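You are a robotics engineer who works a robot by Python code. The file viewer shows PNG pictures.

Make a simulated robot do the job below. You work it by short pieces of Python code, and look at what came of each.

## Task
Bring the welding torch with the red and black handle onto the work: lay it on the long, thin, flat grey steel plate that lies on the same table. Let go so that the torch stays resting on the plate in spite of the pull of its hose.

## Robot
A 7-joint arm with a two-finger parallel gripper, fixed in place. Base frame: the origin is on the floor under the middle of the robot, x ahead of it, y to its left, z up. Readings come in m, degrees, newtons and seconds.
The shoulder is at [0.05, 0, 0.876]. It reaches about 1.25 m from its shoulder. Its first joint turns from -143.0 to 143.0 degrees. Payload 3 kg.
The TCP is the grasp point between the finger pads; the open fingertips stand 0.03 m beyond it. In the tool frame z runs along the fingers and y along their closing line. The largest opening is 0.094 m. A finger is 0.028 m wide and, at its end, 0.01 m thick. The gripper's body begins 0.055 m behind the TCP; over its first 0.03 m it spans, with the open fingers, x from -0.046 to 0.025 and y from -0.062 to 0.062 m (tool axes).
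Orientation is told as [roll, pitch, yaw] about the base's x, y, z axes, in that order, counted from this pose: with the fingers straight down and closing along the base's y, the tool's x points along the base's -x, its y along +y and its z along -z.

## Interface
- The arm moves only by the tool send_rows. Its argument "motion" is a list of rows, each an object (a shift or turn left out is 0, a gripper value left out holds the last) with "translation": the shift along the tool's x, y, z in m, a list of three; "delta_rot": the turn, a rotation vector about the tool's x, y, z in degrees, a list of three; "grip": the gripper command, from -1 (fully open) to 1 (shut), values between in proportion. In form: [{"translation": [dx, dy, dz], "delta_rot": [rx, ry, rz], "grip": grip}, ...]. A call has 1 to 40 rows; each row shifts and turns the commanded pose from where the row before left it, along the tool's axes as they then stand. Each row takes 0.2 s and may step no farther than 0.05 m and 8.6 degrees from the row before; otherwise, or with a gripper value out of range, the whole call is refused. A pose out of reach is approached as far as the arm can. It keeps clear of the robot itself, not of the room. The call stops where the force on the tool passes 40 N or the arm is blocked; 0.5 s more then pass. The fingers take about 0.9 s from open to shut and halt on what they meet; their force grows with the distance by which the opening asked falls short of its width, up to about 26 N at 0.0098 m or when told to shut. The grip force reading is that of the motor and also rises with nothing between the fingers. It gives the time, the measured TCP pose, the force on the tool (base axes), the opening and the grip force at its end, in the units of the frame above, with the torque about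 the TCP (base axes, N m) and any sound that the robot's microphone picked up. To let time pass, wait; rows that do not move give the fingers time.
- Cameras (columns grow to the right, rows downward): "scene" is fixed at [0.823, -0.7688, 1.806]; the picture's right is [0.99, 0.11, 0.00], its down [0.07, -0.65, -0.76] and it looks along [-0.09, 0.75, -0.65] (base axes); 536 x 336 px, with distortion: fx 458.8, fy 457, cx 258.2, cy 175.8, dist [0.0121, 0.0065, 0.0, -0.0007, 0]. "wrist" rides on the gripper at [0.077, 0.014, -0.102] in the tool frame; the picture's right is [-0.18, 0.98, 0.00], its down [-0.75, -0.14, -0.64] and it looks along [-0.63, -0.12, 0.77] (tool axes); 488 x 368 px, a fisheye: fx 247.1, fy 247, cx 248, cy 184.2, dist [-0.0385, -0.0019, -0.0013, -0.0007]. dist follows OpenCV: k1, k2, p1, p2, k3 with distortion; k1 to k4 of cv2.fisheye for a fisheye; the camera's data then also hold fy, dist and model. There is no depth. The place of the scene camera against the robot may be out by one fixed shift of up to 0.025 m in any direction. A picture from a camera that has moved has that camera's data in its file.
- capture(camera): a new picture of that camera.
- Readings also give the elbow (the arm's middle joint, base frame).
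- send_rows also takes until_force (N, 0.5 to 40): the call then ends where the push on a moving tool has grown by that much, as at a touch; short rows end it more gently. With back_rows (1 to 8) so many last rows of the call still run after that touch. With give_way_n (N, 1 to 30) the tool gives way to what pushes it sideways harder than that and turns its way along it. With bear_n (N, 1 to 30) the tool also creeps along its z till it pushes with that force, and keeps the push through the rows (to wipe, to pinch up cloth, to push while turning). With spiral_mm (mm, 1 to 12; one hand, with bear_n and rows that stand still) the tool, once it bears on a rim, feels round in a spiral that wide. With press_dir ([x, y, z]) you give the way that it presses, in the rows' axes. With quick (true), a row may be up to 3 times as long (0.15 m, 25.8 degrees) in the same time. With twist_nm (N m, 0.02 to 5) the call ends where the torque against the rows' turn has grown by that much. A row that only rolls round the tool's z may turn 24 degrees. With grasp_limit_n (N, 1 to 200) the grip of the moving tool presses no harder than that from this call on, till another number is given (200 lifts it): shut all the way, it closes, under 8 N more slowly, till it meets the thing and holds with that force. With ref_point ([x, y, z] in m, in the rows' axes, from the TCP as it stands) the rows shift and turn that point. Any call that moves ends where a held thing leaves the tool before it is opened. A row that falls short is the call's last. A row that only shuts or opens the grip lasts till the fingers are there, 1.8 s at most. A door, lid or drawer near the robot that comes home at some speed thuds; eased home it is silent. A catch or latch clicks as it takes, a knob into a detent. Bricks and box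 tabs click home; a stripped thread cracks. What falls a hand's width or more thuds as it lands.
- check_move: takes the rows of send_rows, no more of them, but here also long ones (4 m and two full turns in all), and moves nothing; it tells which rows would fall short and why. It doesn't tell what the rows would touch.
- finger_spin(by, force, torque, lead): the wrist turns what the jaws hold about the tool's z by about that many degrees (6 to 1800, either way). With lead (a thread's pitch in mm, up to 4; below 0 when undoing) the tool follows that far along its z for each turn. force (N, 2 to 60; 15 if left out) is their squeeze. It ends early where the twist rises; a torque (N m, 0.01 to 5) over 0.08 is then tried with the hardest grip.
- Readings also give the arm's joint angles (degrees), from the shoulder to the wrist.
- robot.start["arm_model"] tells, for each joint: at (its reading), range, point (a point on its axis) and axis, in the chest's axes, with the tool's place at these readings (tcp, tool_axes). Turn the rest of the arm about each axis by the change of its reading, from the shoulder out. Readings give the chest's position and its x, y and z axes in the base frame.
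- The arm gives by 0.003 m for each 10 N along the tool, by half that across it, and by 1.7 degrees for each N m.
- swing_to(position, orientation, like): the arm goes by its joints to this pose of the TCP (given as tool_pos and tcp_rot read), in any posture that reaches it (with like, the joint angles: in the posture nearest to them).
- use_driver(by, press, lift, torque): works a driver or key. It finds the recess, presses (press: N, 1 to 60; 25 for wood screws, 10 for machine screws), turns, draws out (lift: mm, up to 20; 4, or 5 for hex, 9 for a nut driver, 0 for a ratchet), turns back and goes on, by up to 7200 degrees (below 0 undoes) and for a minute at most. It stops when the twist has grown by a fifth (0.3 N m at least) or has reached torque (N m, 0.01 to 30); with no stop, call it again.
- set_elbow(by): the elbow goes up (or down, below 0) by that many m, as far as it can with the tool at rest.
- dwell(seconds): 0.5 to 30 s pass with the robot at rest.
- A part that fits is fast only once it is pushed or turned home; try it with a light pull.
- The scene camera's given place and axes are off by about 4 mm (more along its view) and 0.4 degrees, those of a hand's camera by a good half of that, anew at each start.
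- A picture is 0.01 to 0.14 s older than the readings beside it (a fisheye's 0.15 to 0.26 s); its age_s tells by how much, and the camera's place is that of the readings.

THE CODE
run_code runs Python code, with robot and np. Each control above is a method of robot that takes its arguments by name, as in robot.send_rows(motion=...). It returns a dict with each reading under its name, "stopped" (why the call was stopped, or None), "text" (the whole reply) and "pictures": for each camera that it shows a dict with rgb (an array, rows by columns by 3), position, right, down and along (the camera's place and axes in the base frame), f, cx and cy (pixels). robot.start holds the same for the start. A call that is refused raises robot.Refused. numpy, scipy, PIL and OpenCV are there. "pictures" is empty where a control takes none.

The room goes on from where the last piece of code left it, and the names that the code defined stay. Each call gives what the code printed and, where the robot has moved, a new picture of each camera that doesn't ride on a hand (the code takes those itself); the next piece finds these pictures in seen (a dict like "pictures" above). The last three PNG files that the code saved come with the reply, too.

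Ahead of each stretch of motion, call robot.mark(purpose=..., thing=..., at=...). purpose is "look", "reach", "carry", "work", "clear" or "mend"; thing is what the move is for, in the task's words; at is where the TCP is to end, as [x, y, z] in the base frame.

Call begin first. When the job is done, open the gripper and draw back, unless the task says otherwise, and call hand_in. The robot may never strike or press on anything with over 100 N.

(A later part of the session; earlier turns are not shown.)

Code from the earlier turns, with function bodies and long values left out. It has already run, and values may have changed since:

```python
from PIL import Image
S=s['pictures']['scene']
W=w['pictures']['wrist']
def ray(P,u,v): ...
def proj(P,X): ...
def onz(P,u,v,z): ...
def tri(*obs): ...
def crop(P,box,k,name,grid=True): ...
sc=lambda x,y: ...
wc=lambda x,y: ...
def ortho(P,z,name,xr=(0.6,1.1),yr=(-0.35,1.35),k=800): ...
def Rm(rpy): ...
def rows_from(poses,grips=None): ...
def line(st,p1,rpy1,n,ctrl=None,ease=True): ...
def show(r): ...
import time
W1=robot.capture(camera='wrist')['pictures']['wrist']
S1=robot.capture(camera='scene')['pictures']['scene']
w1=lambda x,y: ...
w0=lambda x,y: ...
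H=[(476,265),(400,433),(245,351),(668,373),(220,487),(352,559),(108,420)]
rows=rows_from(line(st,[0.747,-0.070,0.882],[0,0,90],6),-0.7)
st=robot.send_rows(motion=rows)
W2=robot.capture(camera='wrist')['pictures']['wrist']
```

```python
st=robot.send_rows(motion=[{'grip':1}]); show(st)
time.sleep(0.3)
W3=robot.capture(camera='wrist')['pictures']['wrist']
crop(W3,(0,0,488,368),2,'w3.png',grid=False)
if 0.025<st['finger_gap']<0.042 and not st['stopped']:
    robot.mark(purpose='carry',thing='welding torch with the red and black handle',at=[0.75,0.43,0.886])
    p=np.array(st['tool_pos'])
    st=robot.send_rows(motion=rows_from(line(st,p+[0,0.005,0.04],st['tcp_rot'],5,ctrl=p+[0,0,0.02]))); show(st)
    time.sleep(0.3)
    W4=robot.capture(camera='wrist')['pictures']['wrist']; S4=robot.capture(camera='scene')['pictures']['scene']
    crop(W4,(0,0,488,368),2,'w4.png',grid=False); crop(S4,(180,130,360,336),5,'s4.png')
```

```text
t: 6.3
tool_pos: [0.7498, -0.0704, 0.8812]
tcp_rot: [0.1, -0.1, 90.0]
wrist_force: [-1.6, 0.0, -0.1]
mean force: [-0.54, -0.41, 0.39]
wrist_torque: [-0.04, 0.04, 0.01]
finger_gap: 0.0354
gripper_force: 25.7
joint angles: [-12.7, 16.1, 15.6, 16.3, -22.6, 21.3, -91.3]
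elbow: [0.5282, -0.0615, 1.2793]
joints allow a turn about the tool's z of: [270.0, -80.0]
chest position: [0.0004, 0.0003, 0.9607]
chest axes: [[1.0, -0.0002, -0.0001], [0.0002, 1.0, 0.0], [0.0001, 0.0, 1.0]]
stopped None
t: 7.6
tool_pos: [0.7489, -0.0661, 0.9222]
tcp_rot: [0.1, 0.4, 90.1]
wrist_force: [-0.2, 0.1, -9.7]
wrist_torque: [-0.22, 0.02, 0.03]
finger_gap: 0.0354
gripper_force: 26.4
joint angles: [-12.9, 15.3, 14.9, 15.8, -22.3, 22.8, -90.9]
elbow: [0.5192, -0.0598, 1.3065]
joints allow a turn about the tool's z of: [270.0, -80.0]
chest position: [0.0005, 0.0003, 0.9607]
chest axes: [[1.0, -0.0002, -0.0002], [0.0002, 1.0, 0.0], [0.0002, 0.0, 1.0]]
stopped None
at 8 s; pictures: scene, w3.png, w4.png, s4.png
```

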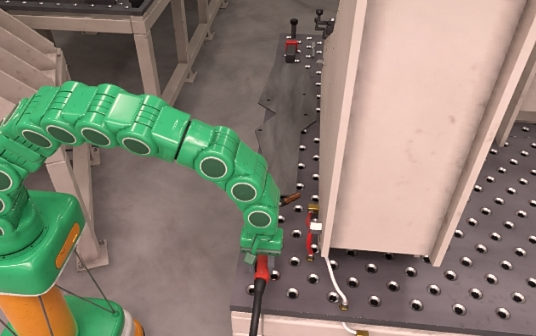

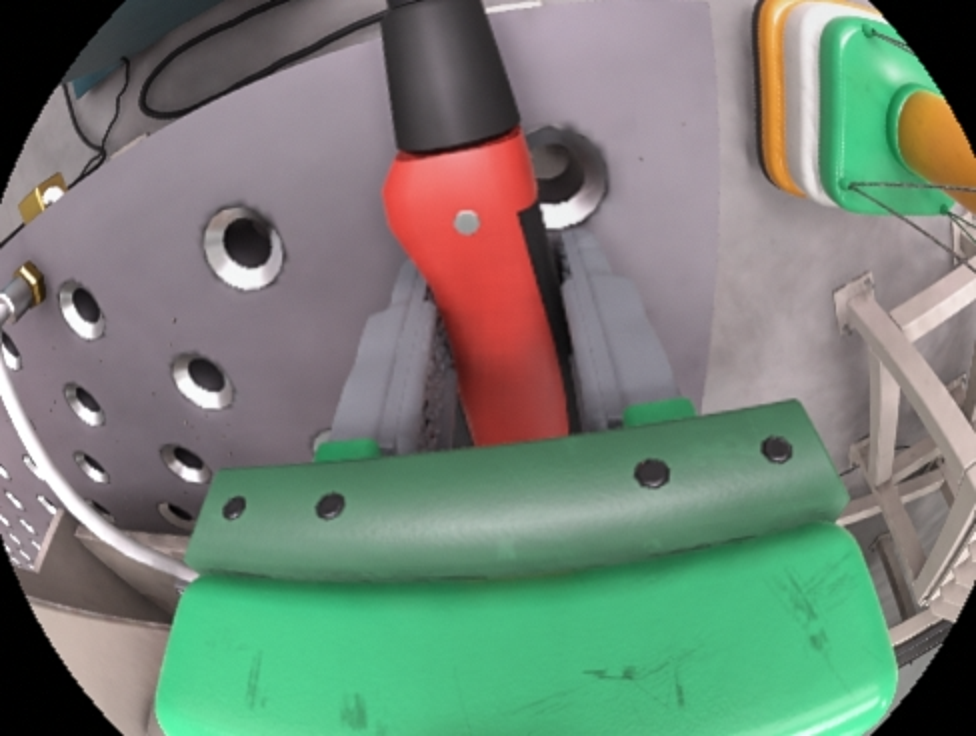

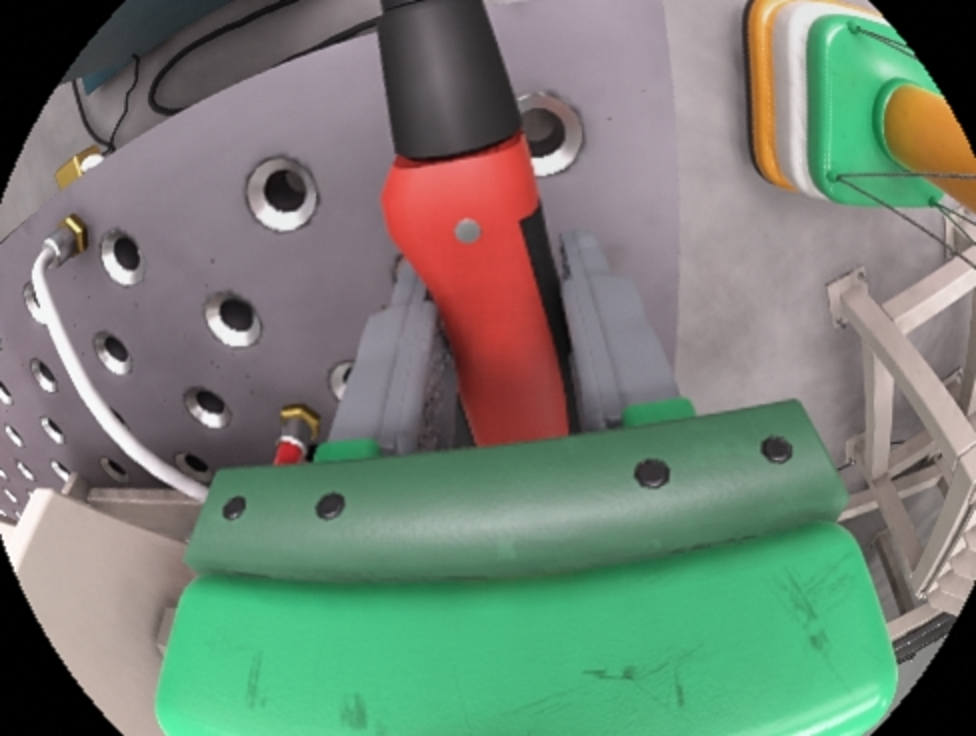

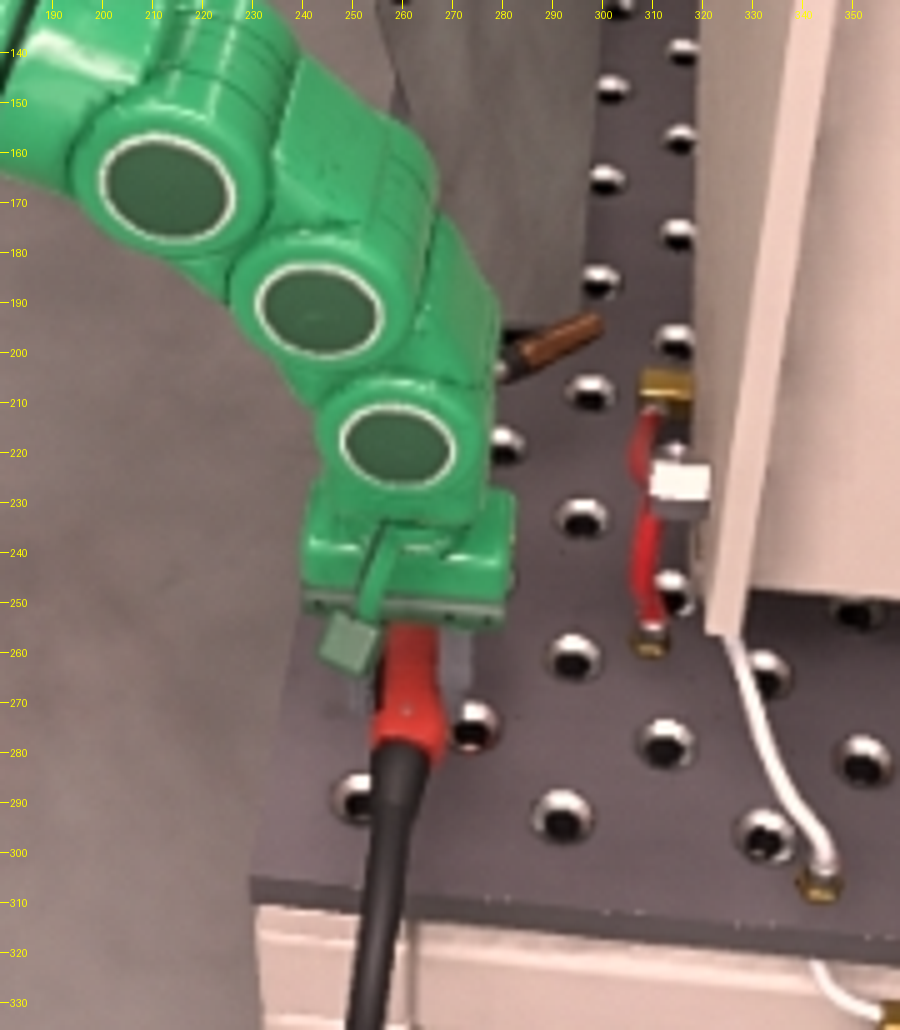

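```python
o,d=ray(S4,299.3,194); print('tip',o+d*(0.234-o[1])/d[1])
p=np.array(st['tool_pos'])
rows=rows_from(line(st,[0.745,0.22,0.94],[0.1,0.4,90.1],16,ctrl=[0.748,0.03,0.95]))
st=robot.send_rows(motion=rows); show(st)
time.sleep(0.3)
W5=robot.capture(camera='wrist')['pictures']['wrist']; S5=robot.capture(camera='scene')['pictures']['scene']
crop(W5,(0,0,488,368),2,'w5.png',grid=False); crop(S5,(180,80,360,336),5,'s5.png')
```

```text
tip [0.8306 0.234  0.8738]
t: 11.6
tool_pos: [0.7436, 0.2192, 0.9413]
tcp_rot: [-0.1, 0.1, 90.0]
wrist_force: [0.9, -6.0, -5.0]
wrist_torque: [-0.17, -0.11, -0.06]
finger_gap: 0.0354
gripper_force: 26.1
joint angles: [-26.6, 16.5, 7.0, 14.4, -9.8, 24.1, -71.1]
elbow: [0.5186, 0.1418, 1.3105]
joints allow a turn about the tool's z of: [240.0, -100.0]
chest position: [0.0004, 0.0003, 0.9607]
chest axes: [[1.0, -0.0002, -0.0002], [0.0002, 1.0, 0.0], [0.0002, 0.0, 1.0]]
stopped None
at 12 s; pictures: scene, w5.png, s5.png
```

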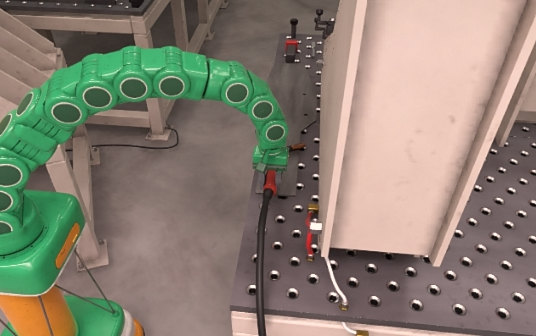

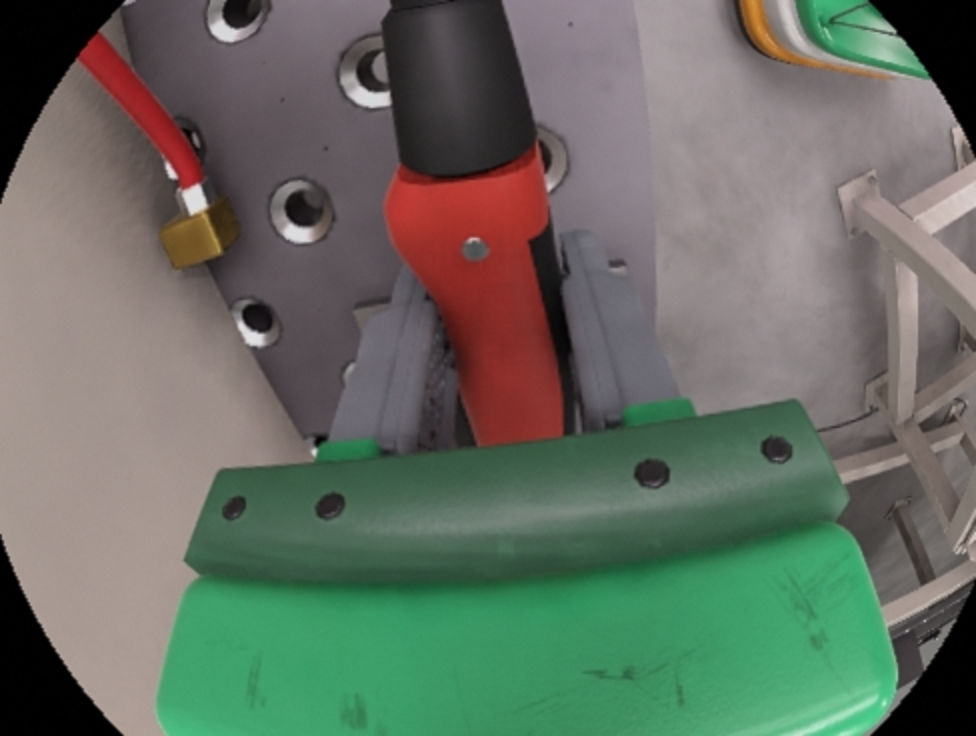

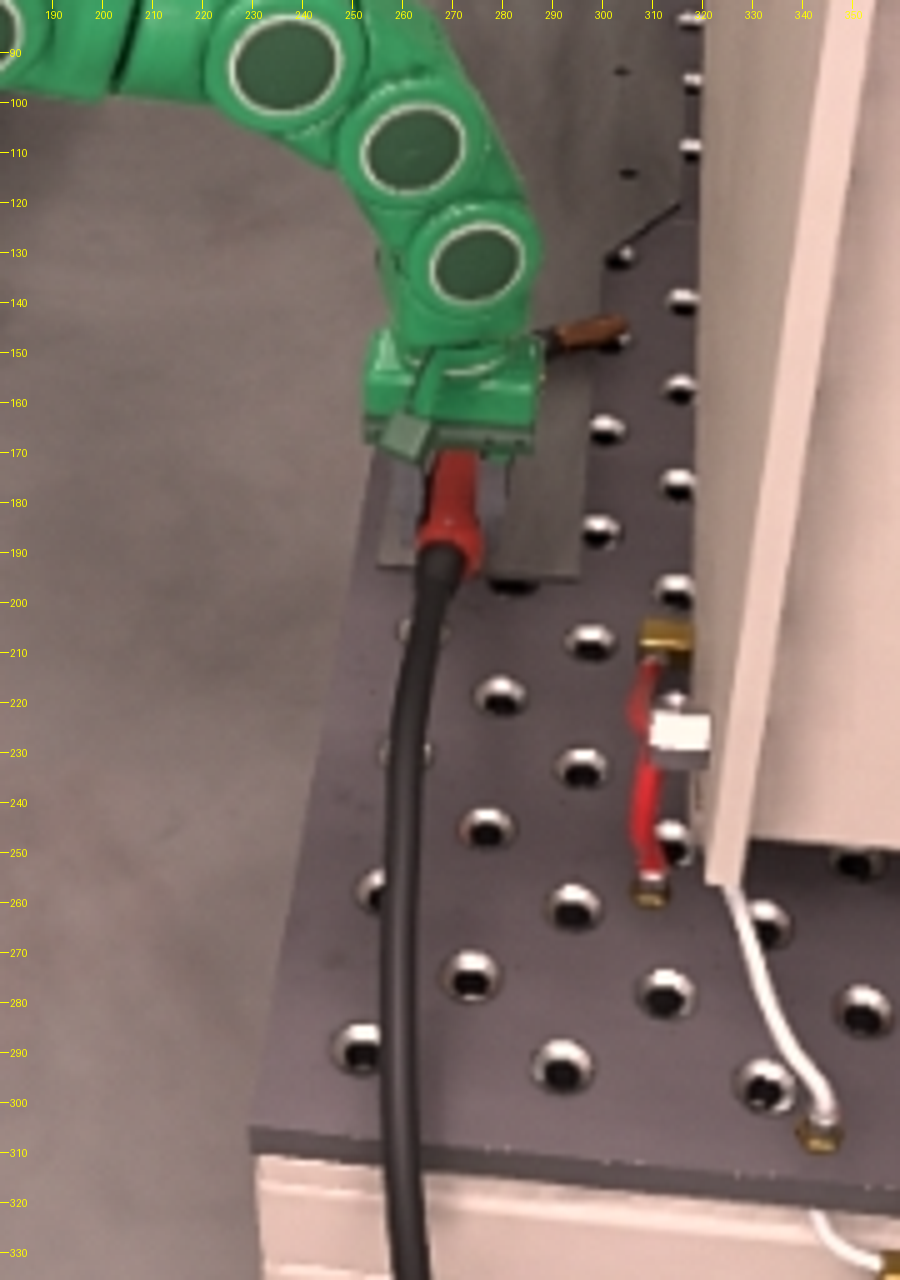

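```python
for y in (0.50,0.51,0.52):
    o,d=ray(S5,304,144.3); print('tip',o+d*(y-o[1])/d[1])
def screw(P,guess):
    im=P['rgb'].astype(float); u,v=map(int,guess); c=im[v-10:v+11,u-10:u+11]
    m=np.clip(c[...,1]/c[...,0]-0.55,0,0.3); yy,xx=np.mgrid[v-10:v+11,u-10:u+11]
    return (m*xx).sum()/m.sum(),(m*yy).sum()/m.sum()
print(tri((W1,*screw(W1,(241,72))),(W2,*screw(W2,(235,112)))))
for P_,g in ((W3,(233,111)),(W4,(233,115)),(W5,(237,124))): print(screw(P_,g),ray(P_,*screw(P_,g)))
crop(S5,(245,110,335,210),10,'s5c.png'); crop(S,(245,110,335,210),10,'s0d.png')
ortho(W5,0.85,'o5.png',xr=(0.62,0.95),yr=(0.05,0.45),k=2500)
```

```text
tip [0.835  0.5    0.8606]
tip [0.8351 0.51   0.8532]
tip [0.8352 0.52   0.8457]
(array([ 0.7475, -0.108 ,  0.8896]), [0.0001, 0.0001])
(np.float64(232.94781764432844), np.float64(110.63622404589763)) (array([ 0.7348, -0.1473,  0.9841]), array([ 0.1292,  0.3684, -0.9206]))
(np.float64(233.32526873830372), np.float64(115.06172396928518)) (array([ 0.7348, -0.1423,  1.0218]), array([ 0.1339,  0.3793, -0.9155]))
(np.float64(237.02223522442188), np.float64(124.14895383343827)) (array([0.7292, 0.143 , 1.0444]), array([ 0.1268,  0.4179, -0.8996]))
at 12 s; pictures: s5c.png, s0d.png, o5.png
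```

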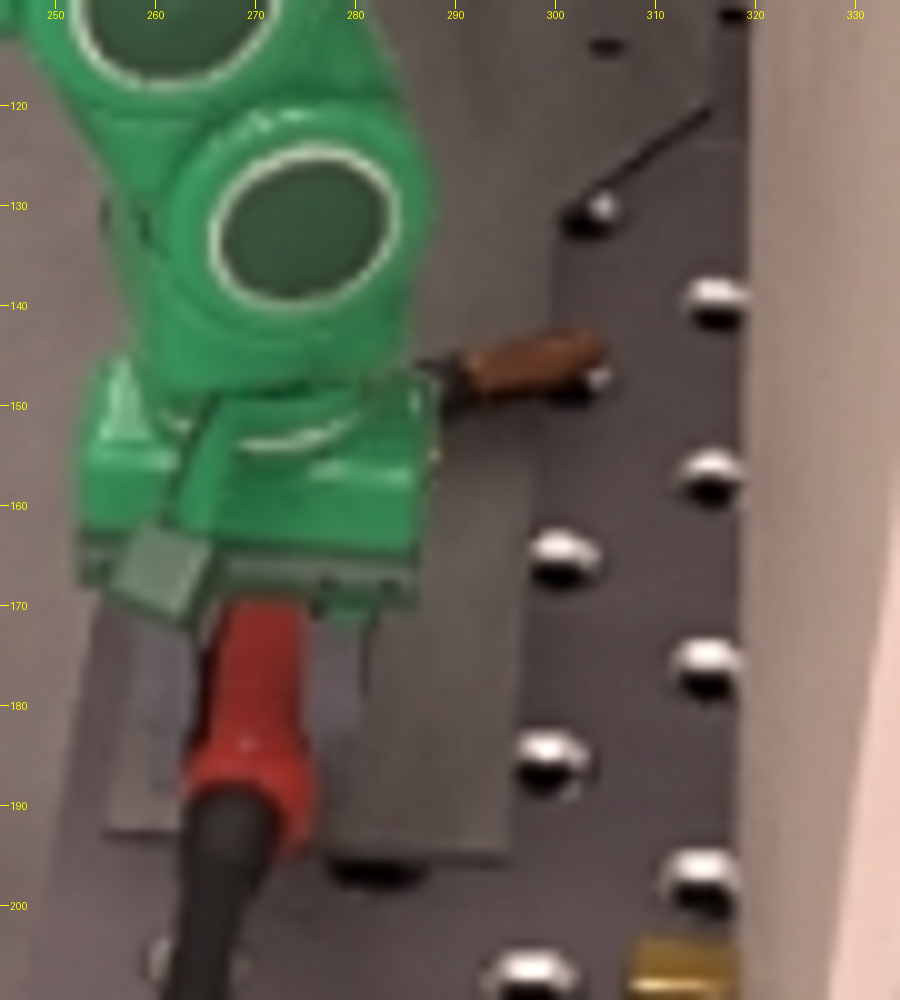

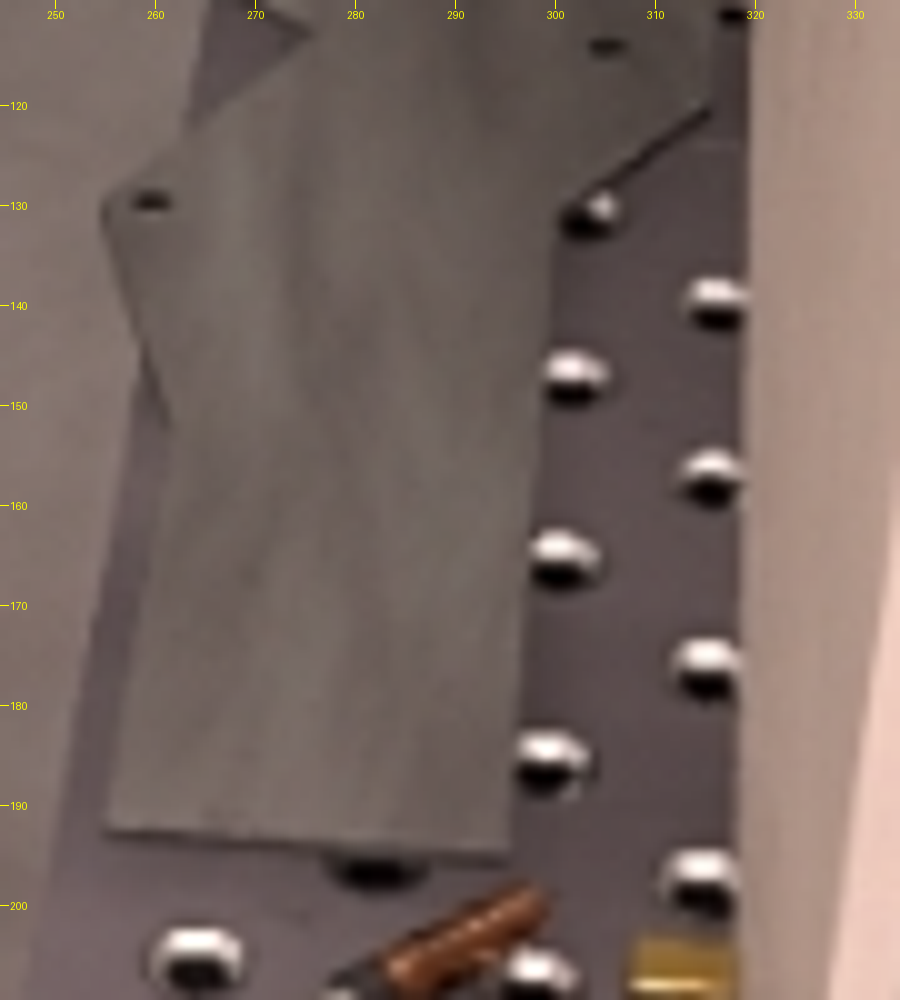

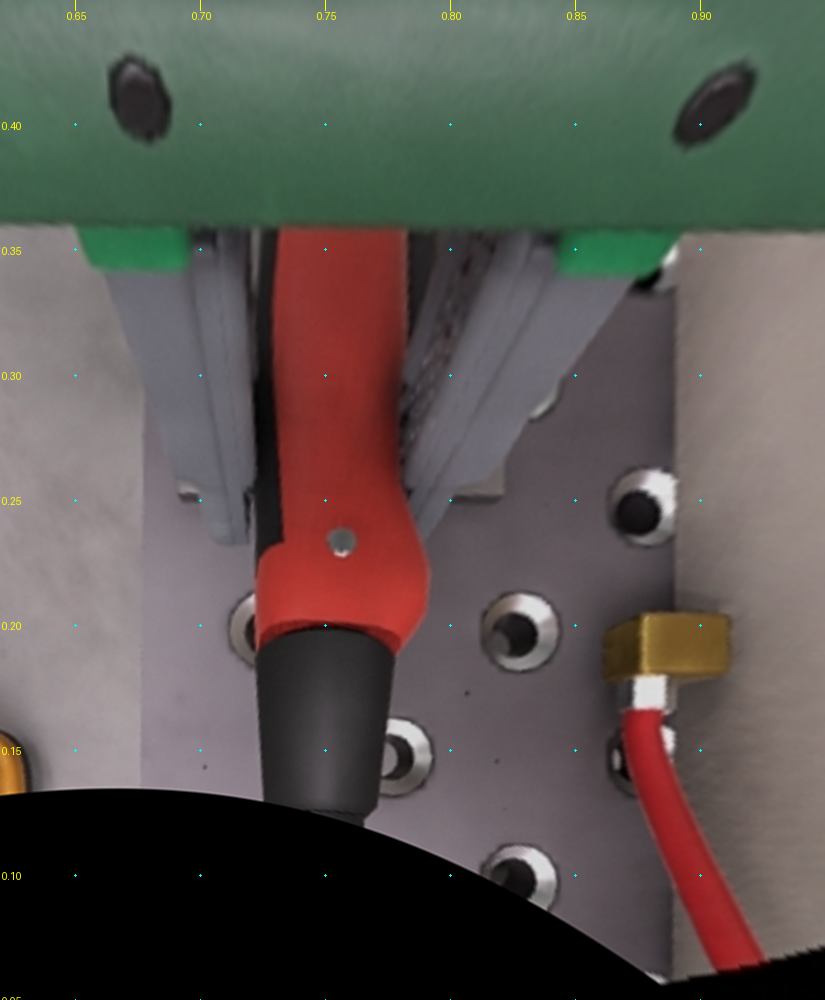

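```python
poses=line(st,[0.750,0.46,0.965],[0,-4,95],15,ctrl=[0.740,0.25,0.995])
print(poses[-1][1])
rows=rows_from(poses)
end={'tool_pos':[0.750,0.46,0.965],'tcp_rot':[0,-4,95]}
rows2=rows_from(line(end,[0.752,0.44,0.886],[0,0,95],8))
print(robot.check_move(motion=rows+rows2)['text'])
```

```text
[[ 0.0869 -0.9962 -0.0061]
 [-0.9938 -0.0872  0.0695]
 [-0.0698  0.     -0.9976]]
every row is in reach
at 12 s; pictures: scene
```

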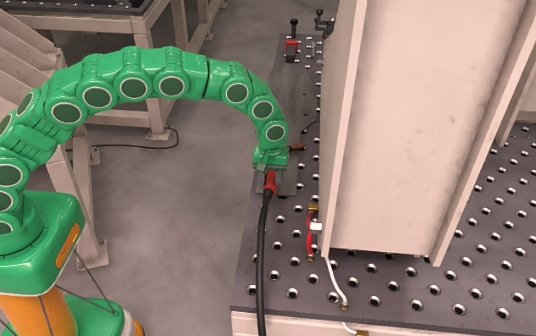

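```python
robot.mark(purpose='carry',thing='welding torch with the red and black handle',at=[0.752,0.44,0.886])
rot=line(st,[0,0,0],[0,-4,95],7)
poses=[(p_,rot[min(i,7)][1]) for i,(p_,_) in enumerate(poses)]
rows=rows_from(poses)
c=robot.check_move(motion=rows)['text']; print(c)
if c.startswith('every'):
    st=robot.send_rows(motion=rows); show(st)
    time.sleep(0.3)
    W6=robot.capture(camera='wrist')['pictures']['wrist']; S6=robot.capture(camera='scene')['pictures']['scene']
    crop(W6,(0,0,488,368),2,'w6.png',grid=False); crop(S6,(200,70,350,240),7,'s6.png')
```

```text
every row is in reach
t: 15.6
tool_pos: [0.7502, 0.4623, 0.9641]
tcp_rot: [0.1, -3.4, 94.9]
wrist_force: [0.8, -6.0, -7.4]
wrist_torque: [-0.12, -0.08, 0.07]
finger_gap: 0.0359
gripper_force: 25.7
joint angles: [-39.5, 24.0, 4.8, 1.6, 0.2, 33.3, -64.5]
elbow: [0.5201, 0.31, 1.2267]
joints allow a turn about the tool's z of: [240.0, -110.0]
chest position: [0.0005, 0.0004, 0.9607]
chest axes: [[1.0, -0.0002, -0.0002], [0.0002, 1.0, -0.0001], [0.0002, 0.0001, 1.0]]
stopped None
at 16 s; pictures: scene, w6.png, s6.png
```

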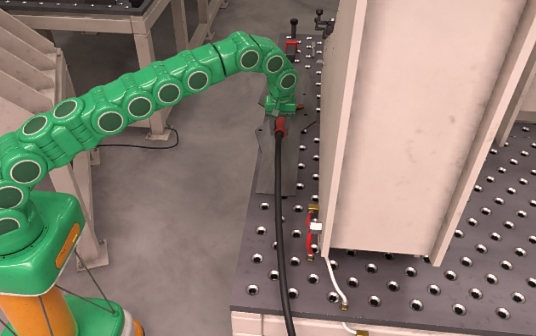

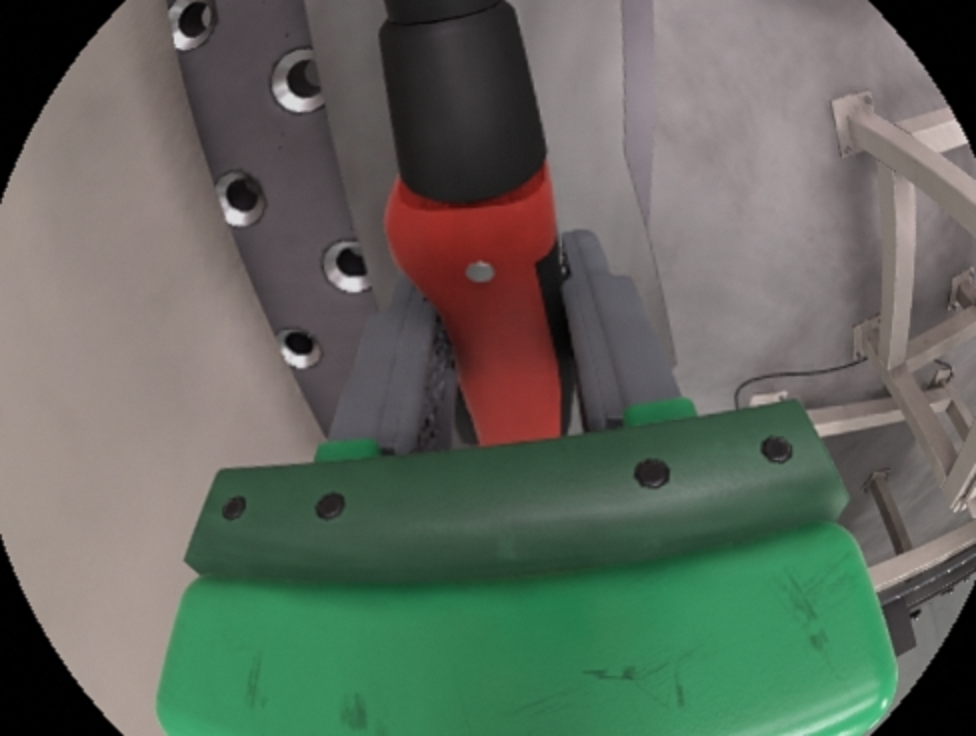

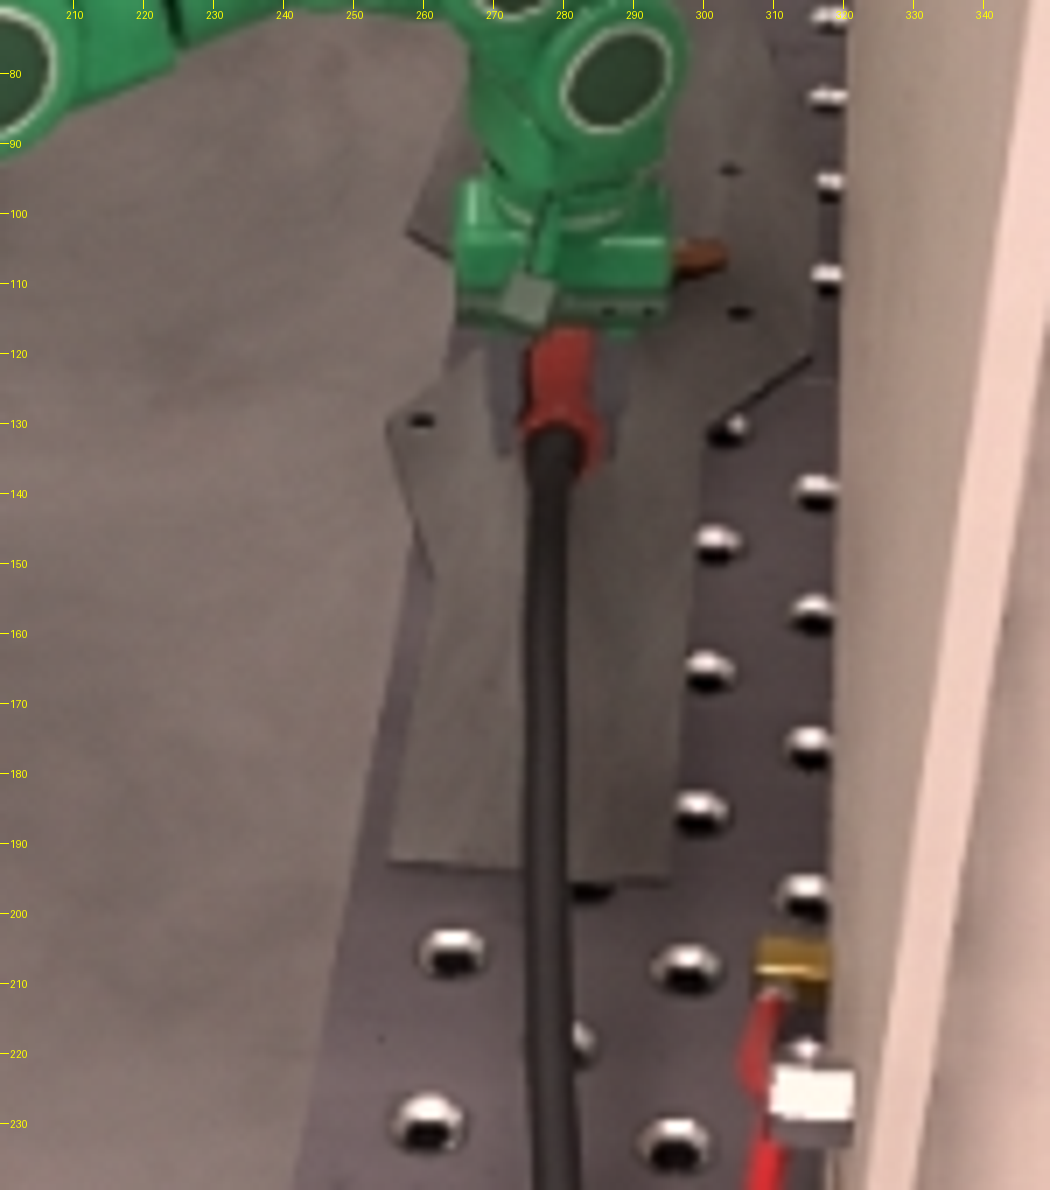

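```python
rows=rows_from(line(st,[0.753,0.445,0.897],[0,0.4,95],9))
st=robot.send_rows(motion=rows); show(st)
time.sleep(0.3)
W7=robot.capture(camera='wrist')['pictures']['wrist']; S7=robot.capture(camera='scene')['pictures']['scene']
crop(W7,(0,0,488,368),2,'w7.png',grid=False); crop(S7,(200,70,350,240),7,'s7.png')
```

```text
t: 17.8
tool_pos: [0.7554, 0.4445, 0.8976]
tcp_rot: [-0.2, -0.4, 95.2]
wrist_force: [1.0, 0.1, -4.5]
wrist_torque: [0.04, -0.13, -0.04]
finger_gap: 0.0357
gripper_force: 25.9
joint angles: [-38.2, 24.0, 4.0, 4.4, -2.2, 30.0, -64.7]
elbow: [0.5288, 0.3125, 1.2028]
joints allow a turn about the tool's z of: [240.0, -120.0]
chest position: [0.0004, 0.0004, 0.9607]
chest axes: [[1.0, -0.0002, -0.0001], [0.0002, 1.0, -0.0001], [0.0001, 0.0001, 1.0]]
stopped None
at 18 s; pictures: scene, w7.png, s7.png
```

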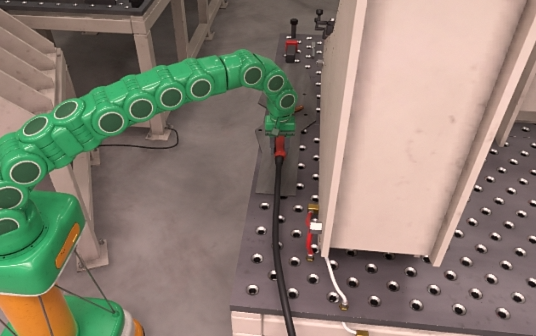

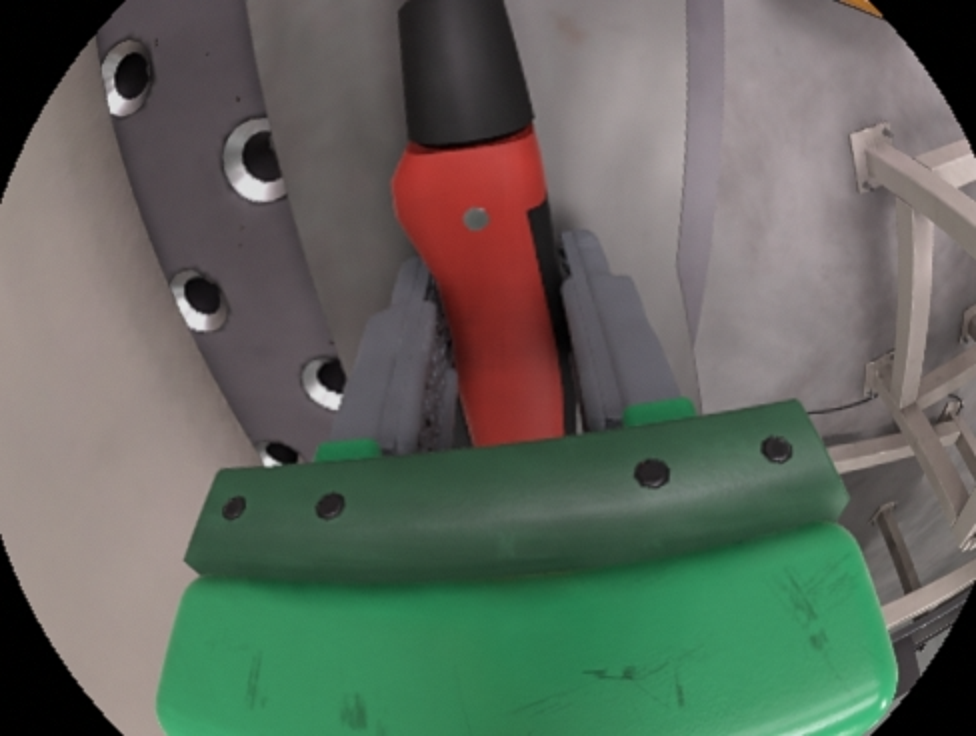

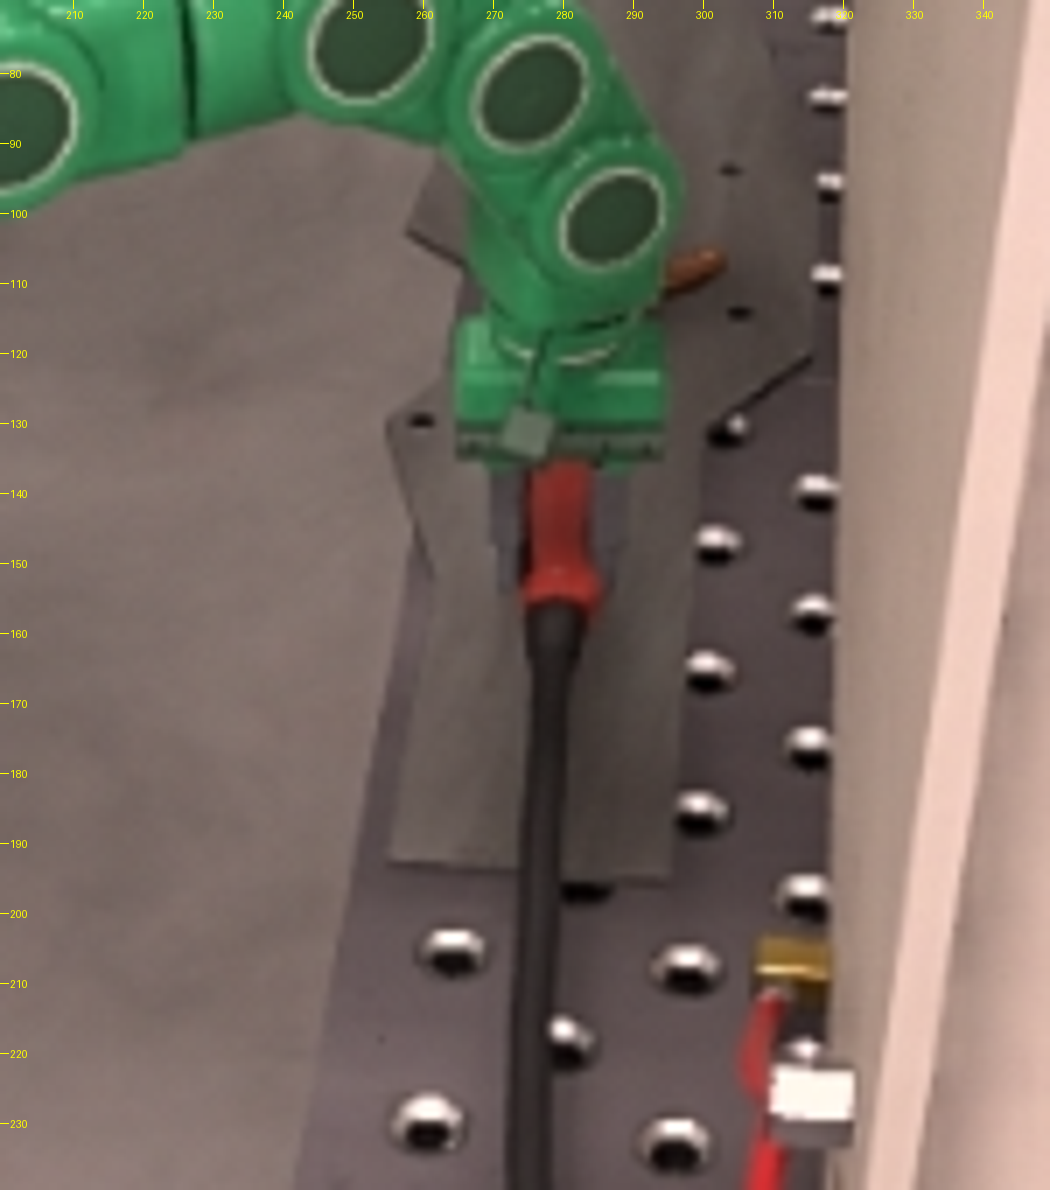

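```python
p=np.array(st['tool_pos'])
rows=rows_from(line(st,p+[0,0,-0.015],st['tcp_rot'],7,ease=False))
st=robot.send_rows(motion=rows,until_force=4.5); show(st)
time.sleep(0.3)
W8=robot.capture(camera='wrist')['pictures']['wrist']
crop(W8,(0,0,488,368),2,'w8.png',grid=False)
```

```text
t: 19.2
tool_pos: [0.7556, 0.4456, 0.894]
tcp_rot: [-0.2, -0.2, 95.2]
wrist_force: [0.5, -1.0, -4.3]
wrist_torque: [0.0, -0.15, 0.06]
finger_gap: 0.0357
gripper_force: 26.3
joint angles: [-38.1, 24.1, 4.0, 4.5, -2.2, 29.8, -64.7]
elbow: [0.5291, 0.3102, 1.2018]
joints allow a turn about the tool's z of: [240.0, -120.0]
chest position: [0.0004, 0.0004, 0.9607]
chest axes: [[1.0, -0.0002, -0.0001], [0.0002, 1.0, -0.0001], [0.0001, 0.0001, 1.0]]
stopped in row 4: the force on the tool changed by as much as was asked; the commanded pose now lies on the row's line, as far along as the tool got
stopped stopped in row 4: the force on the tool changed by as much as was asked; the commanded pose now lies on the row's line, as far along as the tool got
at 19 s; pictures: scene, w8.png
```

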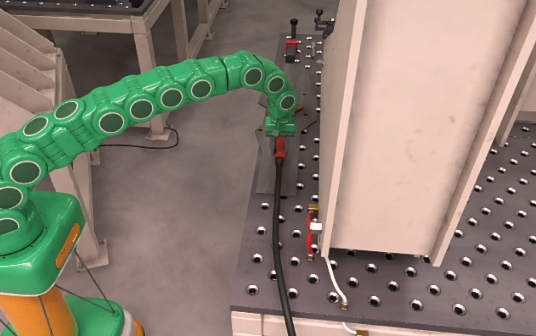

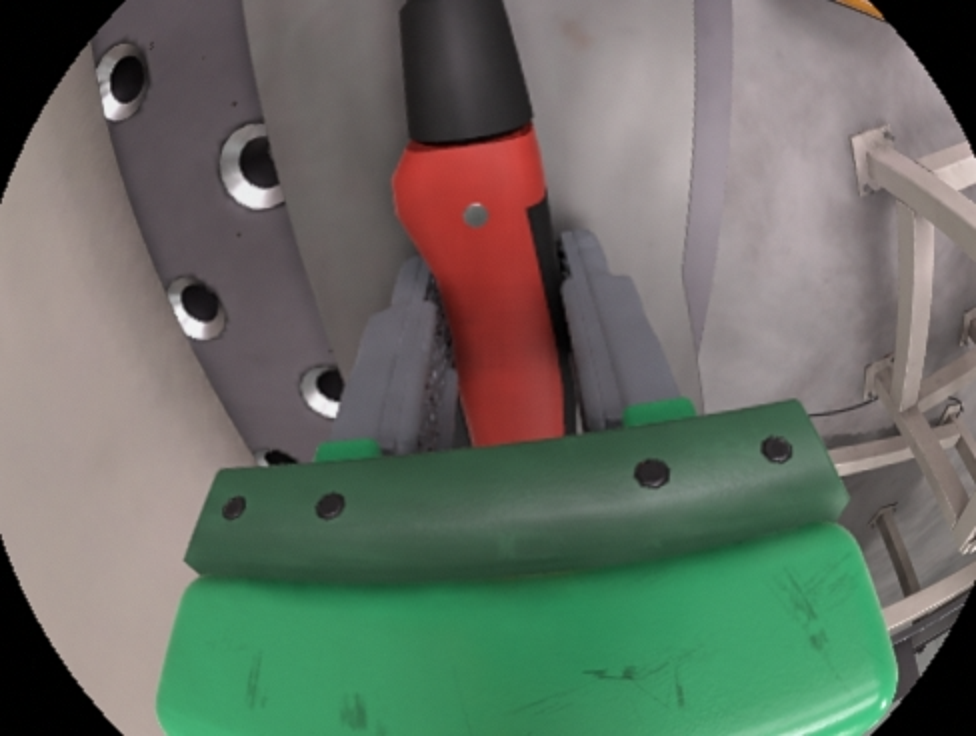

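```python
st=robot.send_rows(motion=[{'translation':[0.0005,0,0.001]},{'translation':[0.0005,0,0.001]},{},{},{}]); show(st)
```

```text
t: 20.2
tool_pos: [0.7543, 0.4438, 0.8934]
tcp_rot: [0.0, -0.4, 95.4]
wrist_force: [0.2, 2.4, 0.3]
mean force: [-0.5, 2.34, 0.34]
wrist_torque: [0.11, -0.08, 0.11]
finger_gap: 0.0357
gripper_force: 25.6
joint angles: [-38.0, 24.1, 4.0, 4.5, -2.1, 29.8, -65.0]
elbow: [0.5277, 0.3096, 1.2]
joints allow a turn about the tool's z of: [240.0, -120.0]
chest position: [0.0004, 0.0004, 0.9607]
chest axes: [[1.0, -0.0002, -0.0001], [0.0002, 1.0, -0.0001], [0.0001, 0.0001, 1.0]]
stopped None
at 20 s; pictures: scene
```

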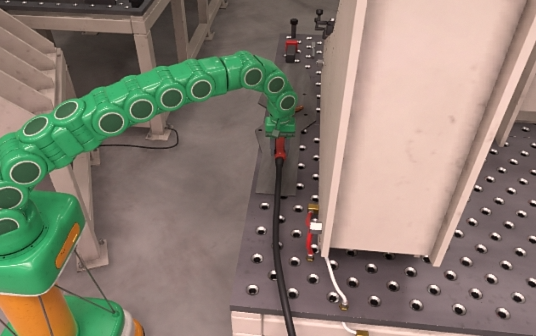

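```python
robot.mark(purpose='clear',thing='welding torch with the red and black handle',at=[0.60,0.40,1.08])
st=robot.send_rows(motion=[{'grip':g} for g in (0.25,0.05,-0.3,-0.7)]); show(st)
time.sleep(0.3)
W9=robot.capture(camera='wrist')['pictures']['wrist']; S9=robot.capture(camera='scene')['pictures']['scene']
crop(W9,(0,0,488,368),2,'w9.png',grid=False); crop(S9,(200,70,350,240),7,'s9.png')
```

```text
t: 22.2
tool_pos: [0.7546, 0.4439, 0.8931]
tcp_rot: [-0.2, -0.2, 95.5]
wrist_force: [0.0, 0.3, -0.2]
mean force: [0.03, -0.02, -1.11]
wrist_torque: [-0.01, 0.01, 0.02]
finger_gap: 0.0794
gripper_force: 0.0
joint angles: [-38.0, 24.1, 3.9, 4.5, -2.2, 29.8, -64.9]
elbow: [0.5292, 0.3089, 1.2022]
joints allow a turn about the tool's z of: [240.0, -120.0]
chest position: [0.0004, 0.0004, 0.9607]
chest axes: [[1.0, -0.0002, -0.0001], [0.0002, 1.0, -0.0001], [0.0001, 0.0001, 1.0]]
stopped None
at 22 s; pictures: scene, w9.png, s9.png
```

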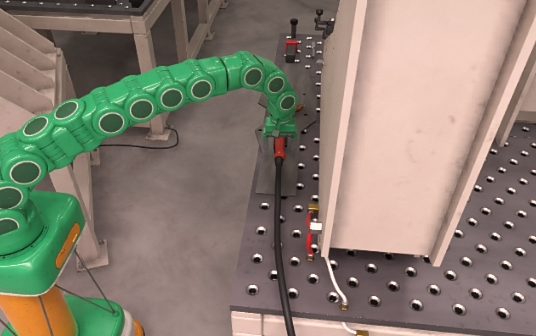

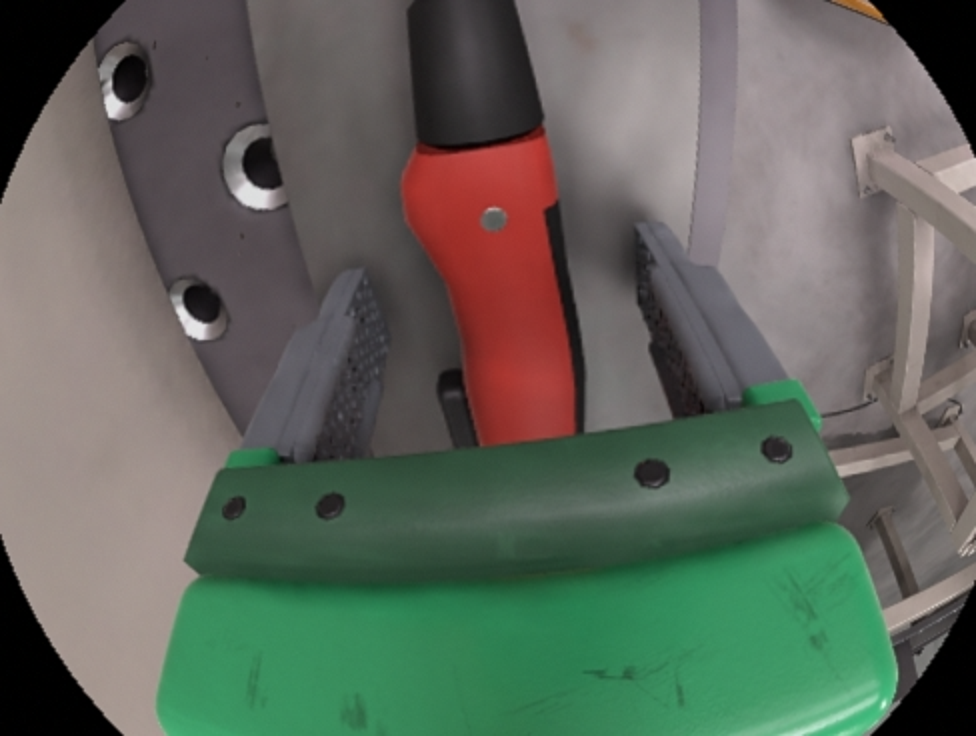

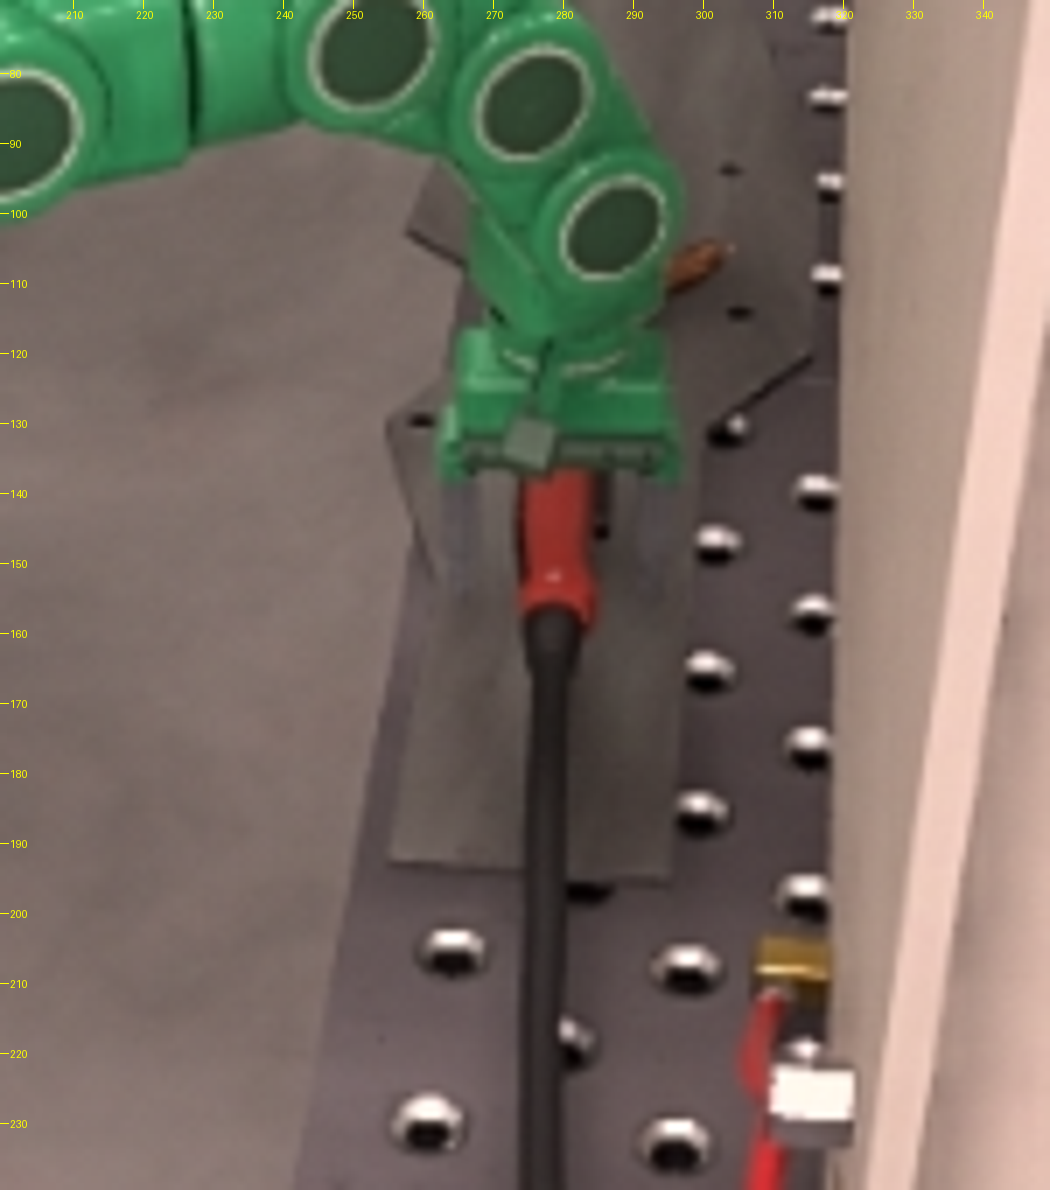

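```python
rows=rows_from(line(st,[0.60,0.40,1.08],[0,0,95],12,ctrl=[0.7546,0.444,1.06]),-1)
c=robot.check_move(motion=rows)['text']; print(c)
if c.startswith('every'):
    st=robot.send_rows(motion=rows); show(st)
    time.sleep(0.3)
    Wa=robot.capture(camera='wrist')['pictures']['wrist']; Sa=robot.capture(camera='scene')['pictures']['scene']
    st=robot.dwell(seconds=5); show(st)
    Wb=robot.capture(camera='wrist')['pictures']['wrist']; Sb=robot.capture(camera='scene')['pictures']['scene']
    def red(P,box):
        im=P['rgb'].astype(float)[box[1]:box[3],box[0]:box[2]]; m=np.clip(im[...,0]-1.6*im[...,1]-10,0,20); yy,xx=np.mgrid[box[1]:box[3],box[0]:box[2]]
        return round((m*xx).sum()/m.sum(),2),round((m*yy).sum()/m.sum(),2)
    print(red(Sa,(265,125,295,170)),red(Sb,(265,125,295,170)))
    u,v=proj(Wa,[0.75,0.47,0.87])[0].astype(int); bx=(max(u-45,0),v-50,u+45,v+50); print(red(Wa,bx),red(Wb,bx))
    crop(Wb,(0,0,488,368),2,'wb.png',grid=False); crop(Sb,(200,10,380,336),4,'sb.png')
    a=ortho(Sb,0.858,None,yr=(0.1,1.0),k=1200); b=ortho(Wb,0.858,None,yr=(0.1,1.0),k=1200)
    im=Image.new('RGB',(a.width*2,a.height)); im.paste(a,(0,0)); im.paste(b,(a.width,0)); im.save('ob.png')
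```

```text
every row is in reach
t: 25.1
tool_pos: [0.6009, 0.4027, 1.0789]
tcp_rot: [0.1, -0.1, 94.7]
wrist_force: [0.2, 0.2, -0.1]
wrist_torque: [-0.03, -0.01, 0.01]
finger_gap: 0.0941
gripper_force: 0.0
joint angles: [-37.7, 12.6, 1.1, 14.2, -1.7, 28.4, -58.3]
elbow: [0.3927, 0.2462, 1.4052]
joints allow a turn about the tool's z of: [230.0, -110.0]
chest position: [0.0004, 0.0004, 0.9607]
chest axes: [[1.0, -0.0002, -0.0001], [0.0002, 1.0, -0.0001], [0.0001, 0.0001, 1.0]]
stopped None
t: 30.1
tool_pos: [0.6008, 0.4026, 1.0785]
tcp_rot: [0.2, -0.1, 94.7]
wrist_force: [-0.2, 0.2, 0.1]
mean force: [-0.04, -0.14, -0.07]
wrist_torque: [-0.01, -0.02, 0.03]
finger_gap: 0.0941
gripper_force: 0.0
joint angles: [-37.7, 12.7, 1.2, 14.2, -1.7, 28.5, -58.3]
elbow: [0.3955, 0.25, 1.4048]
chest position: [0.0004, 0.0004, 0.9607]
chest axes: [[1.0, -0.0002, -0.0001], [0.0002, 1.0, -0.0001], [0.0001, 0.0001, 1.0]]
stopped None
(np.float64(279.34), np.float64(143.89)) (np.float64(279.33), np.float64(143.89))
(np.float64(141.19), np.float64(116.24)) (np.float64(140.3), np.float64(117.23))
at 30 s; pictures: scene, wb.png, sb.png, ob.png
```

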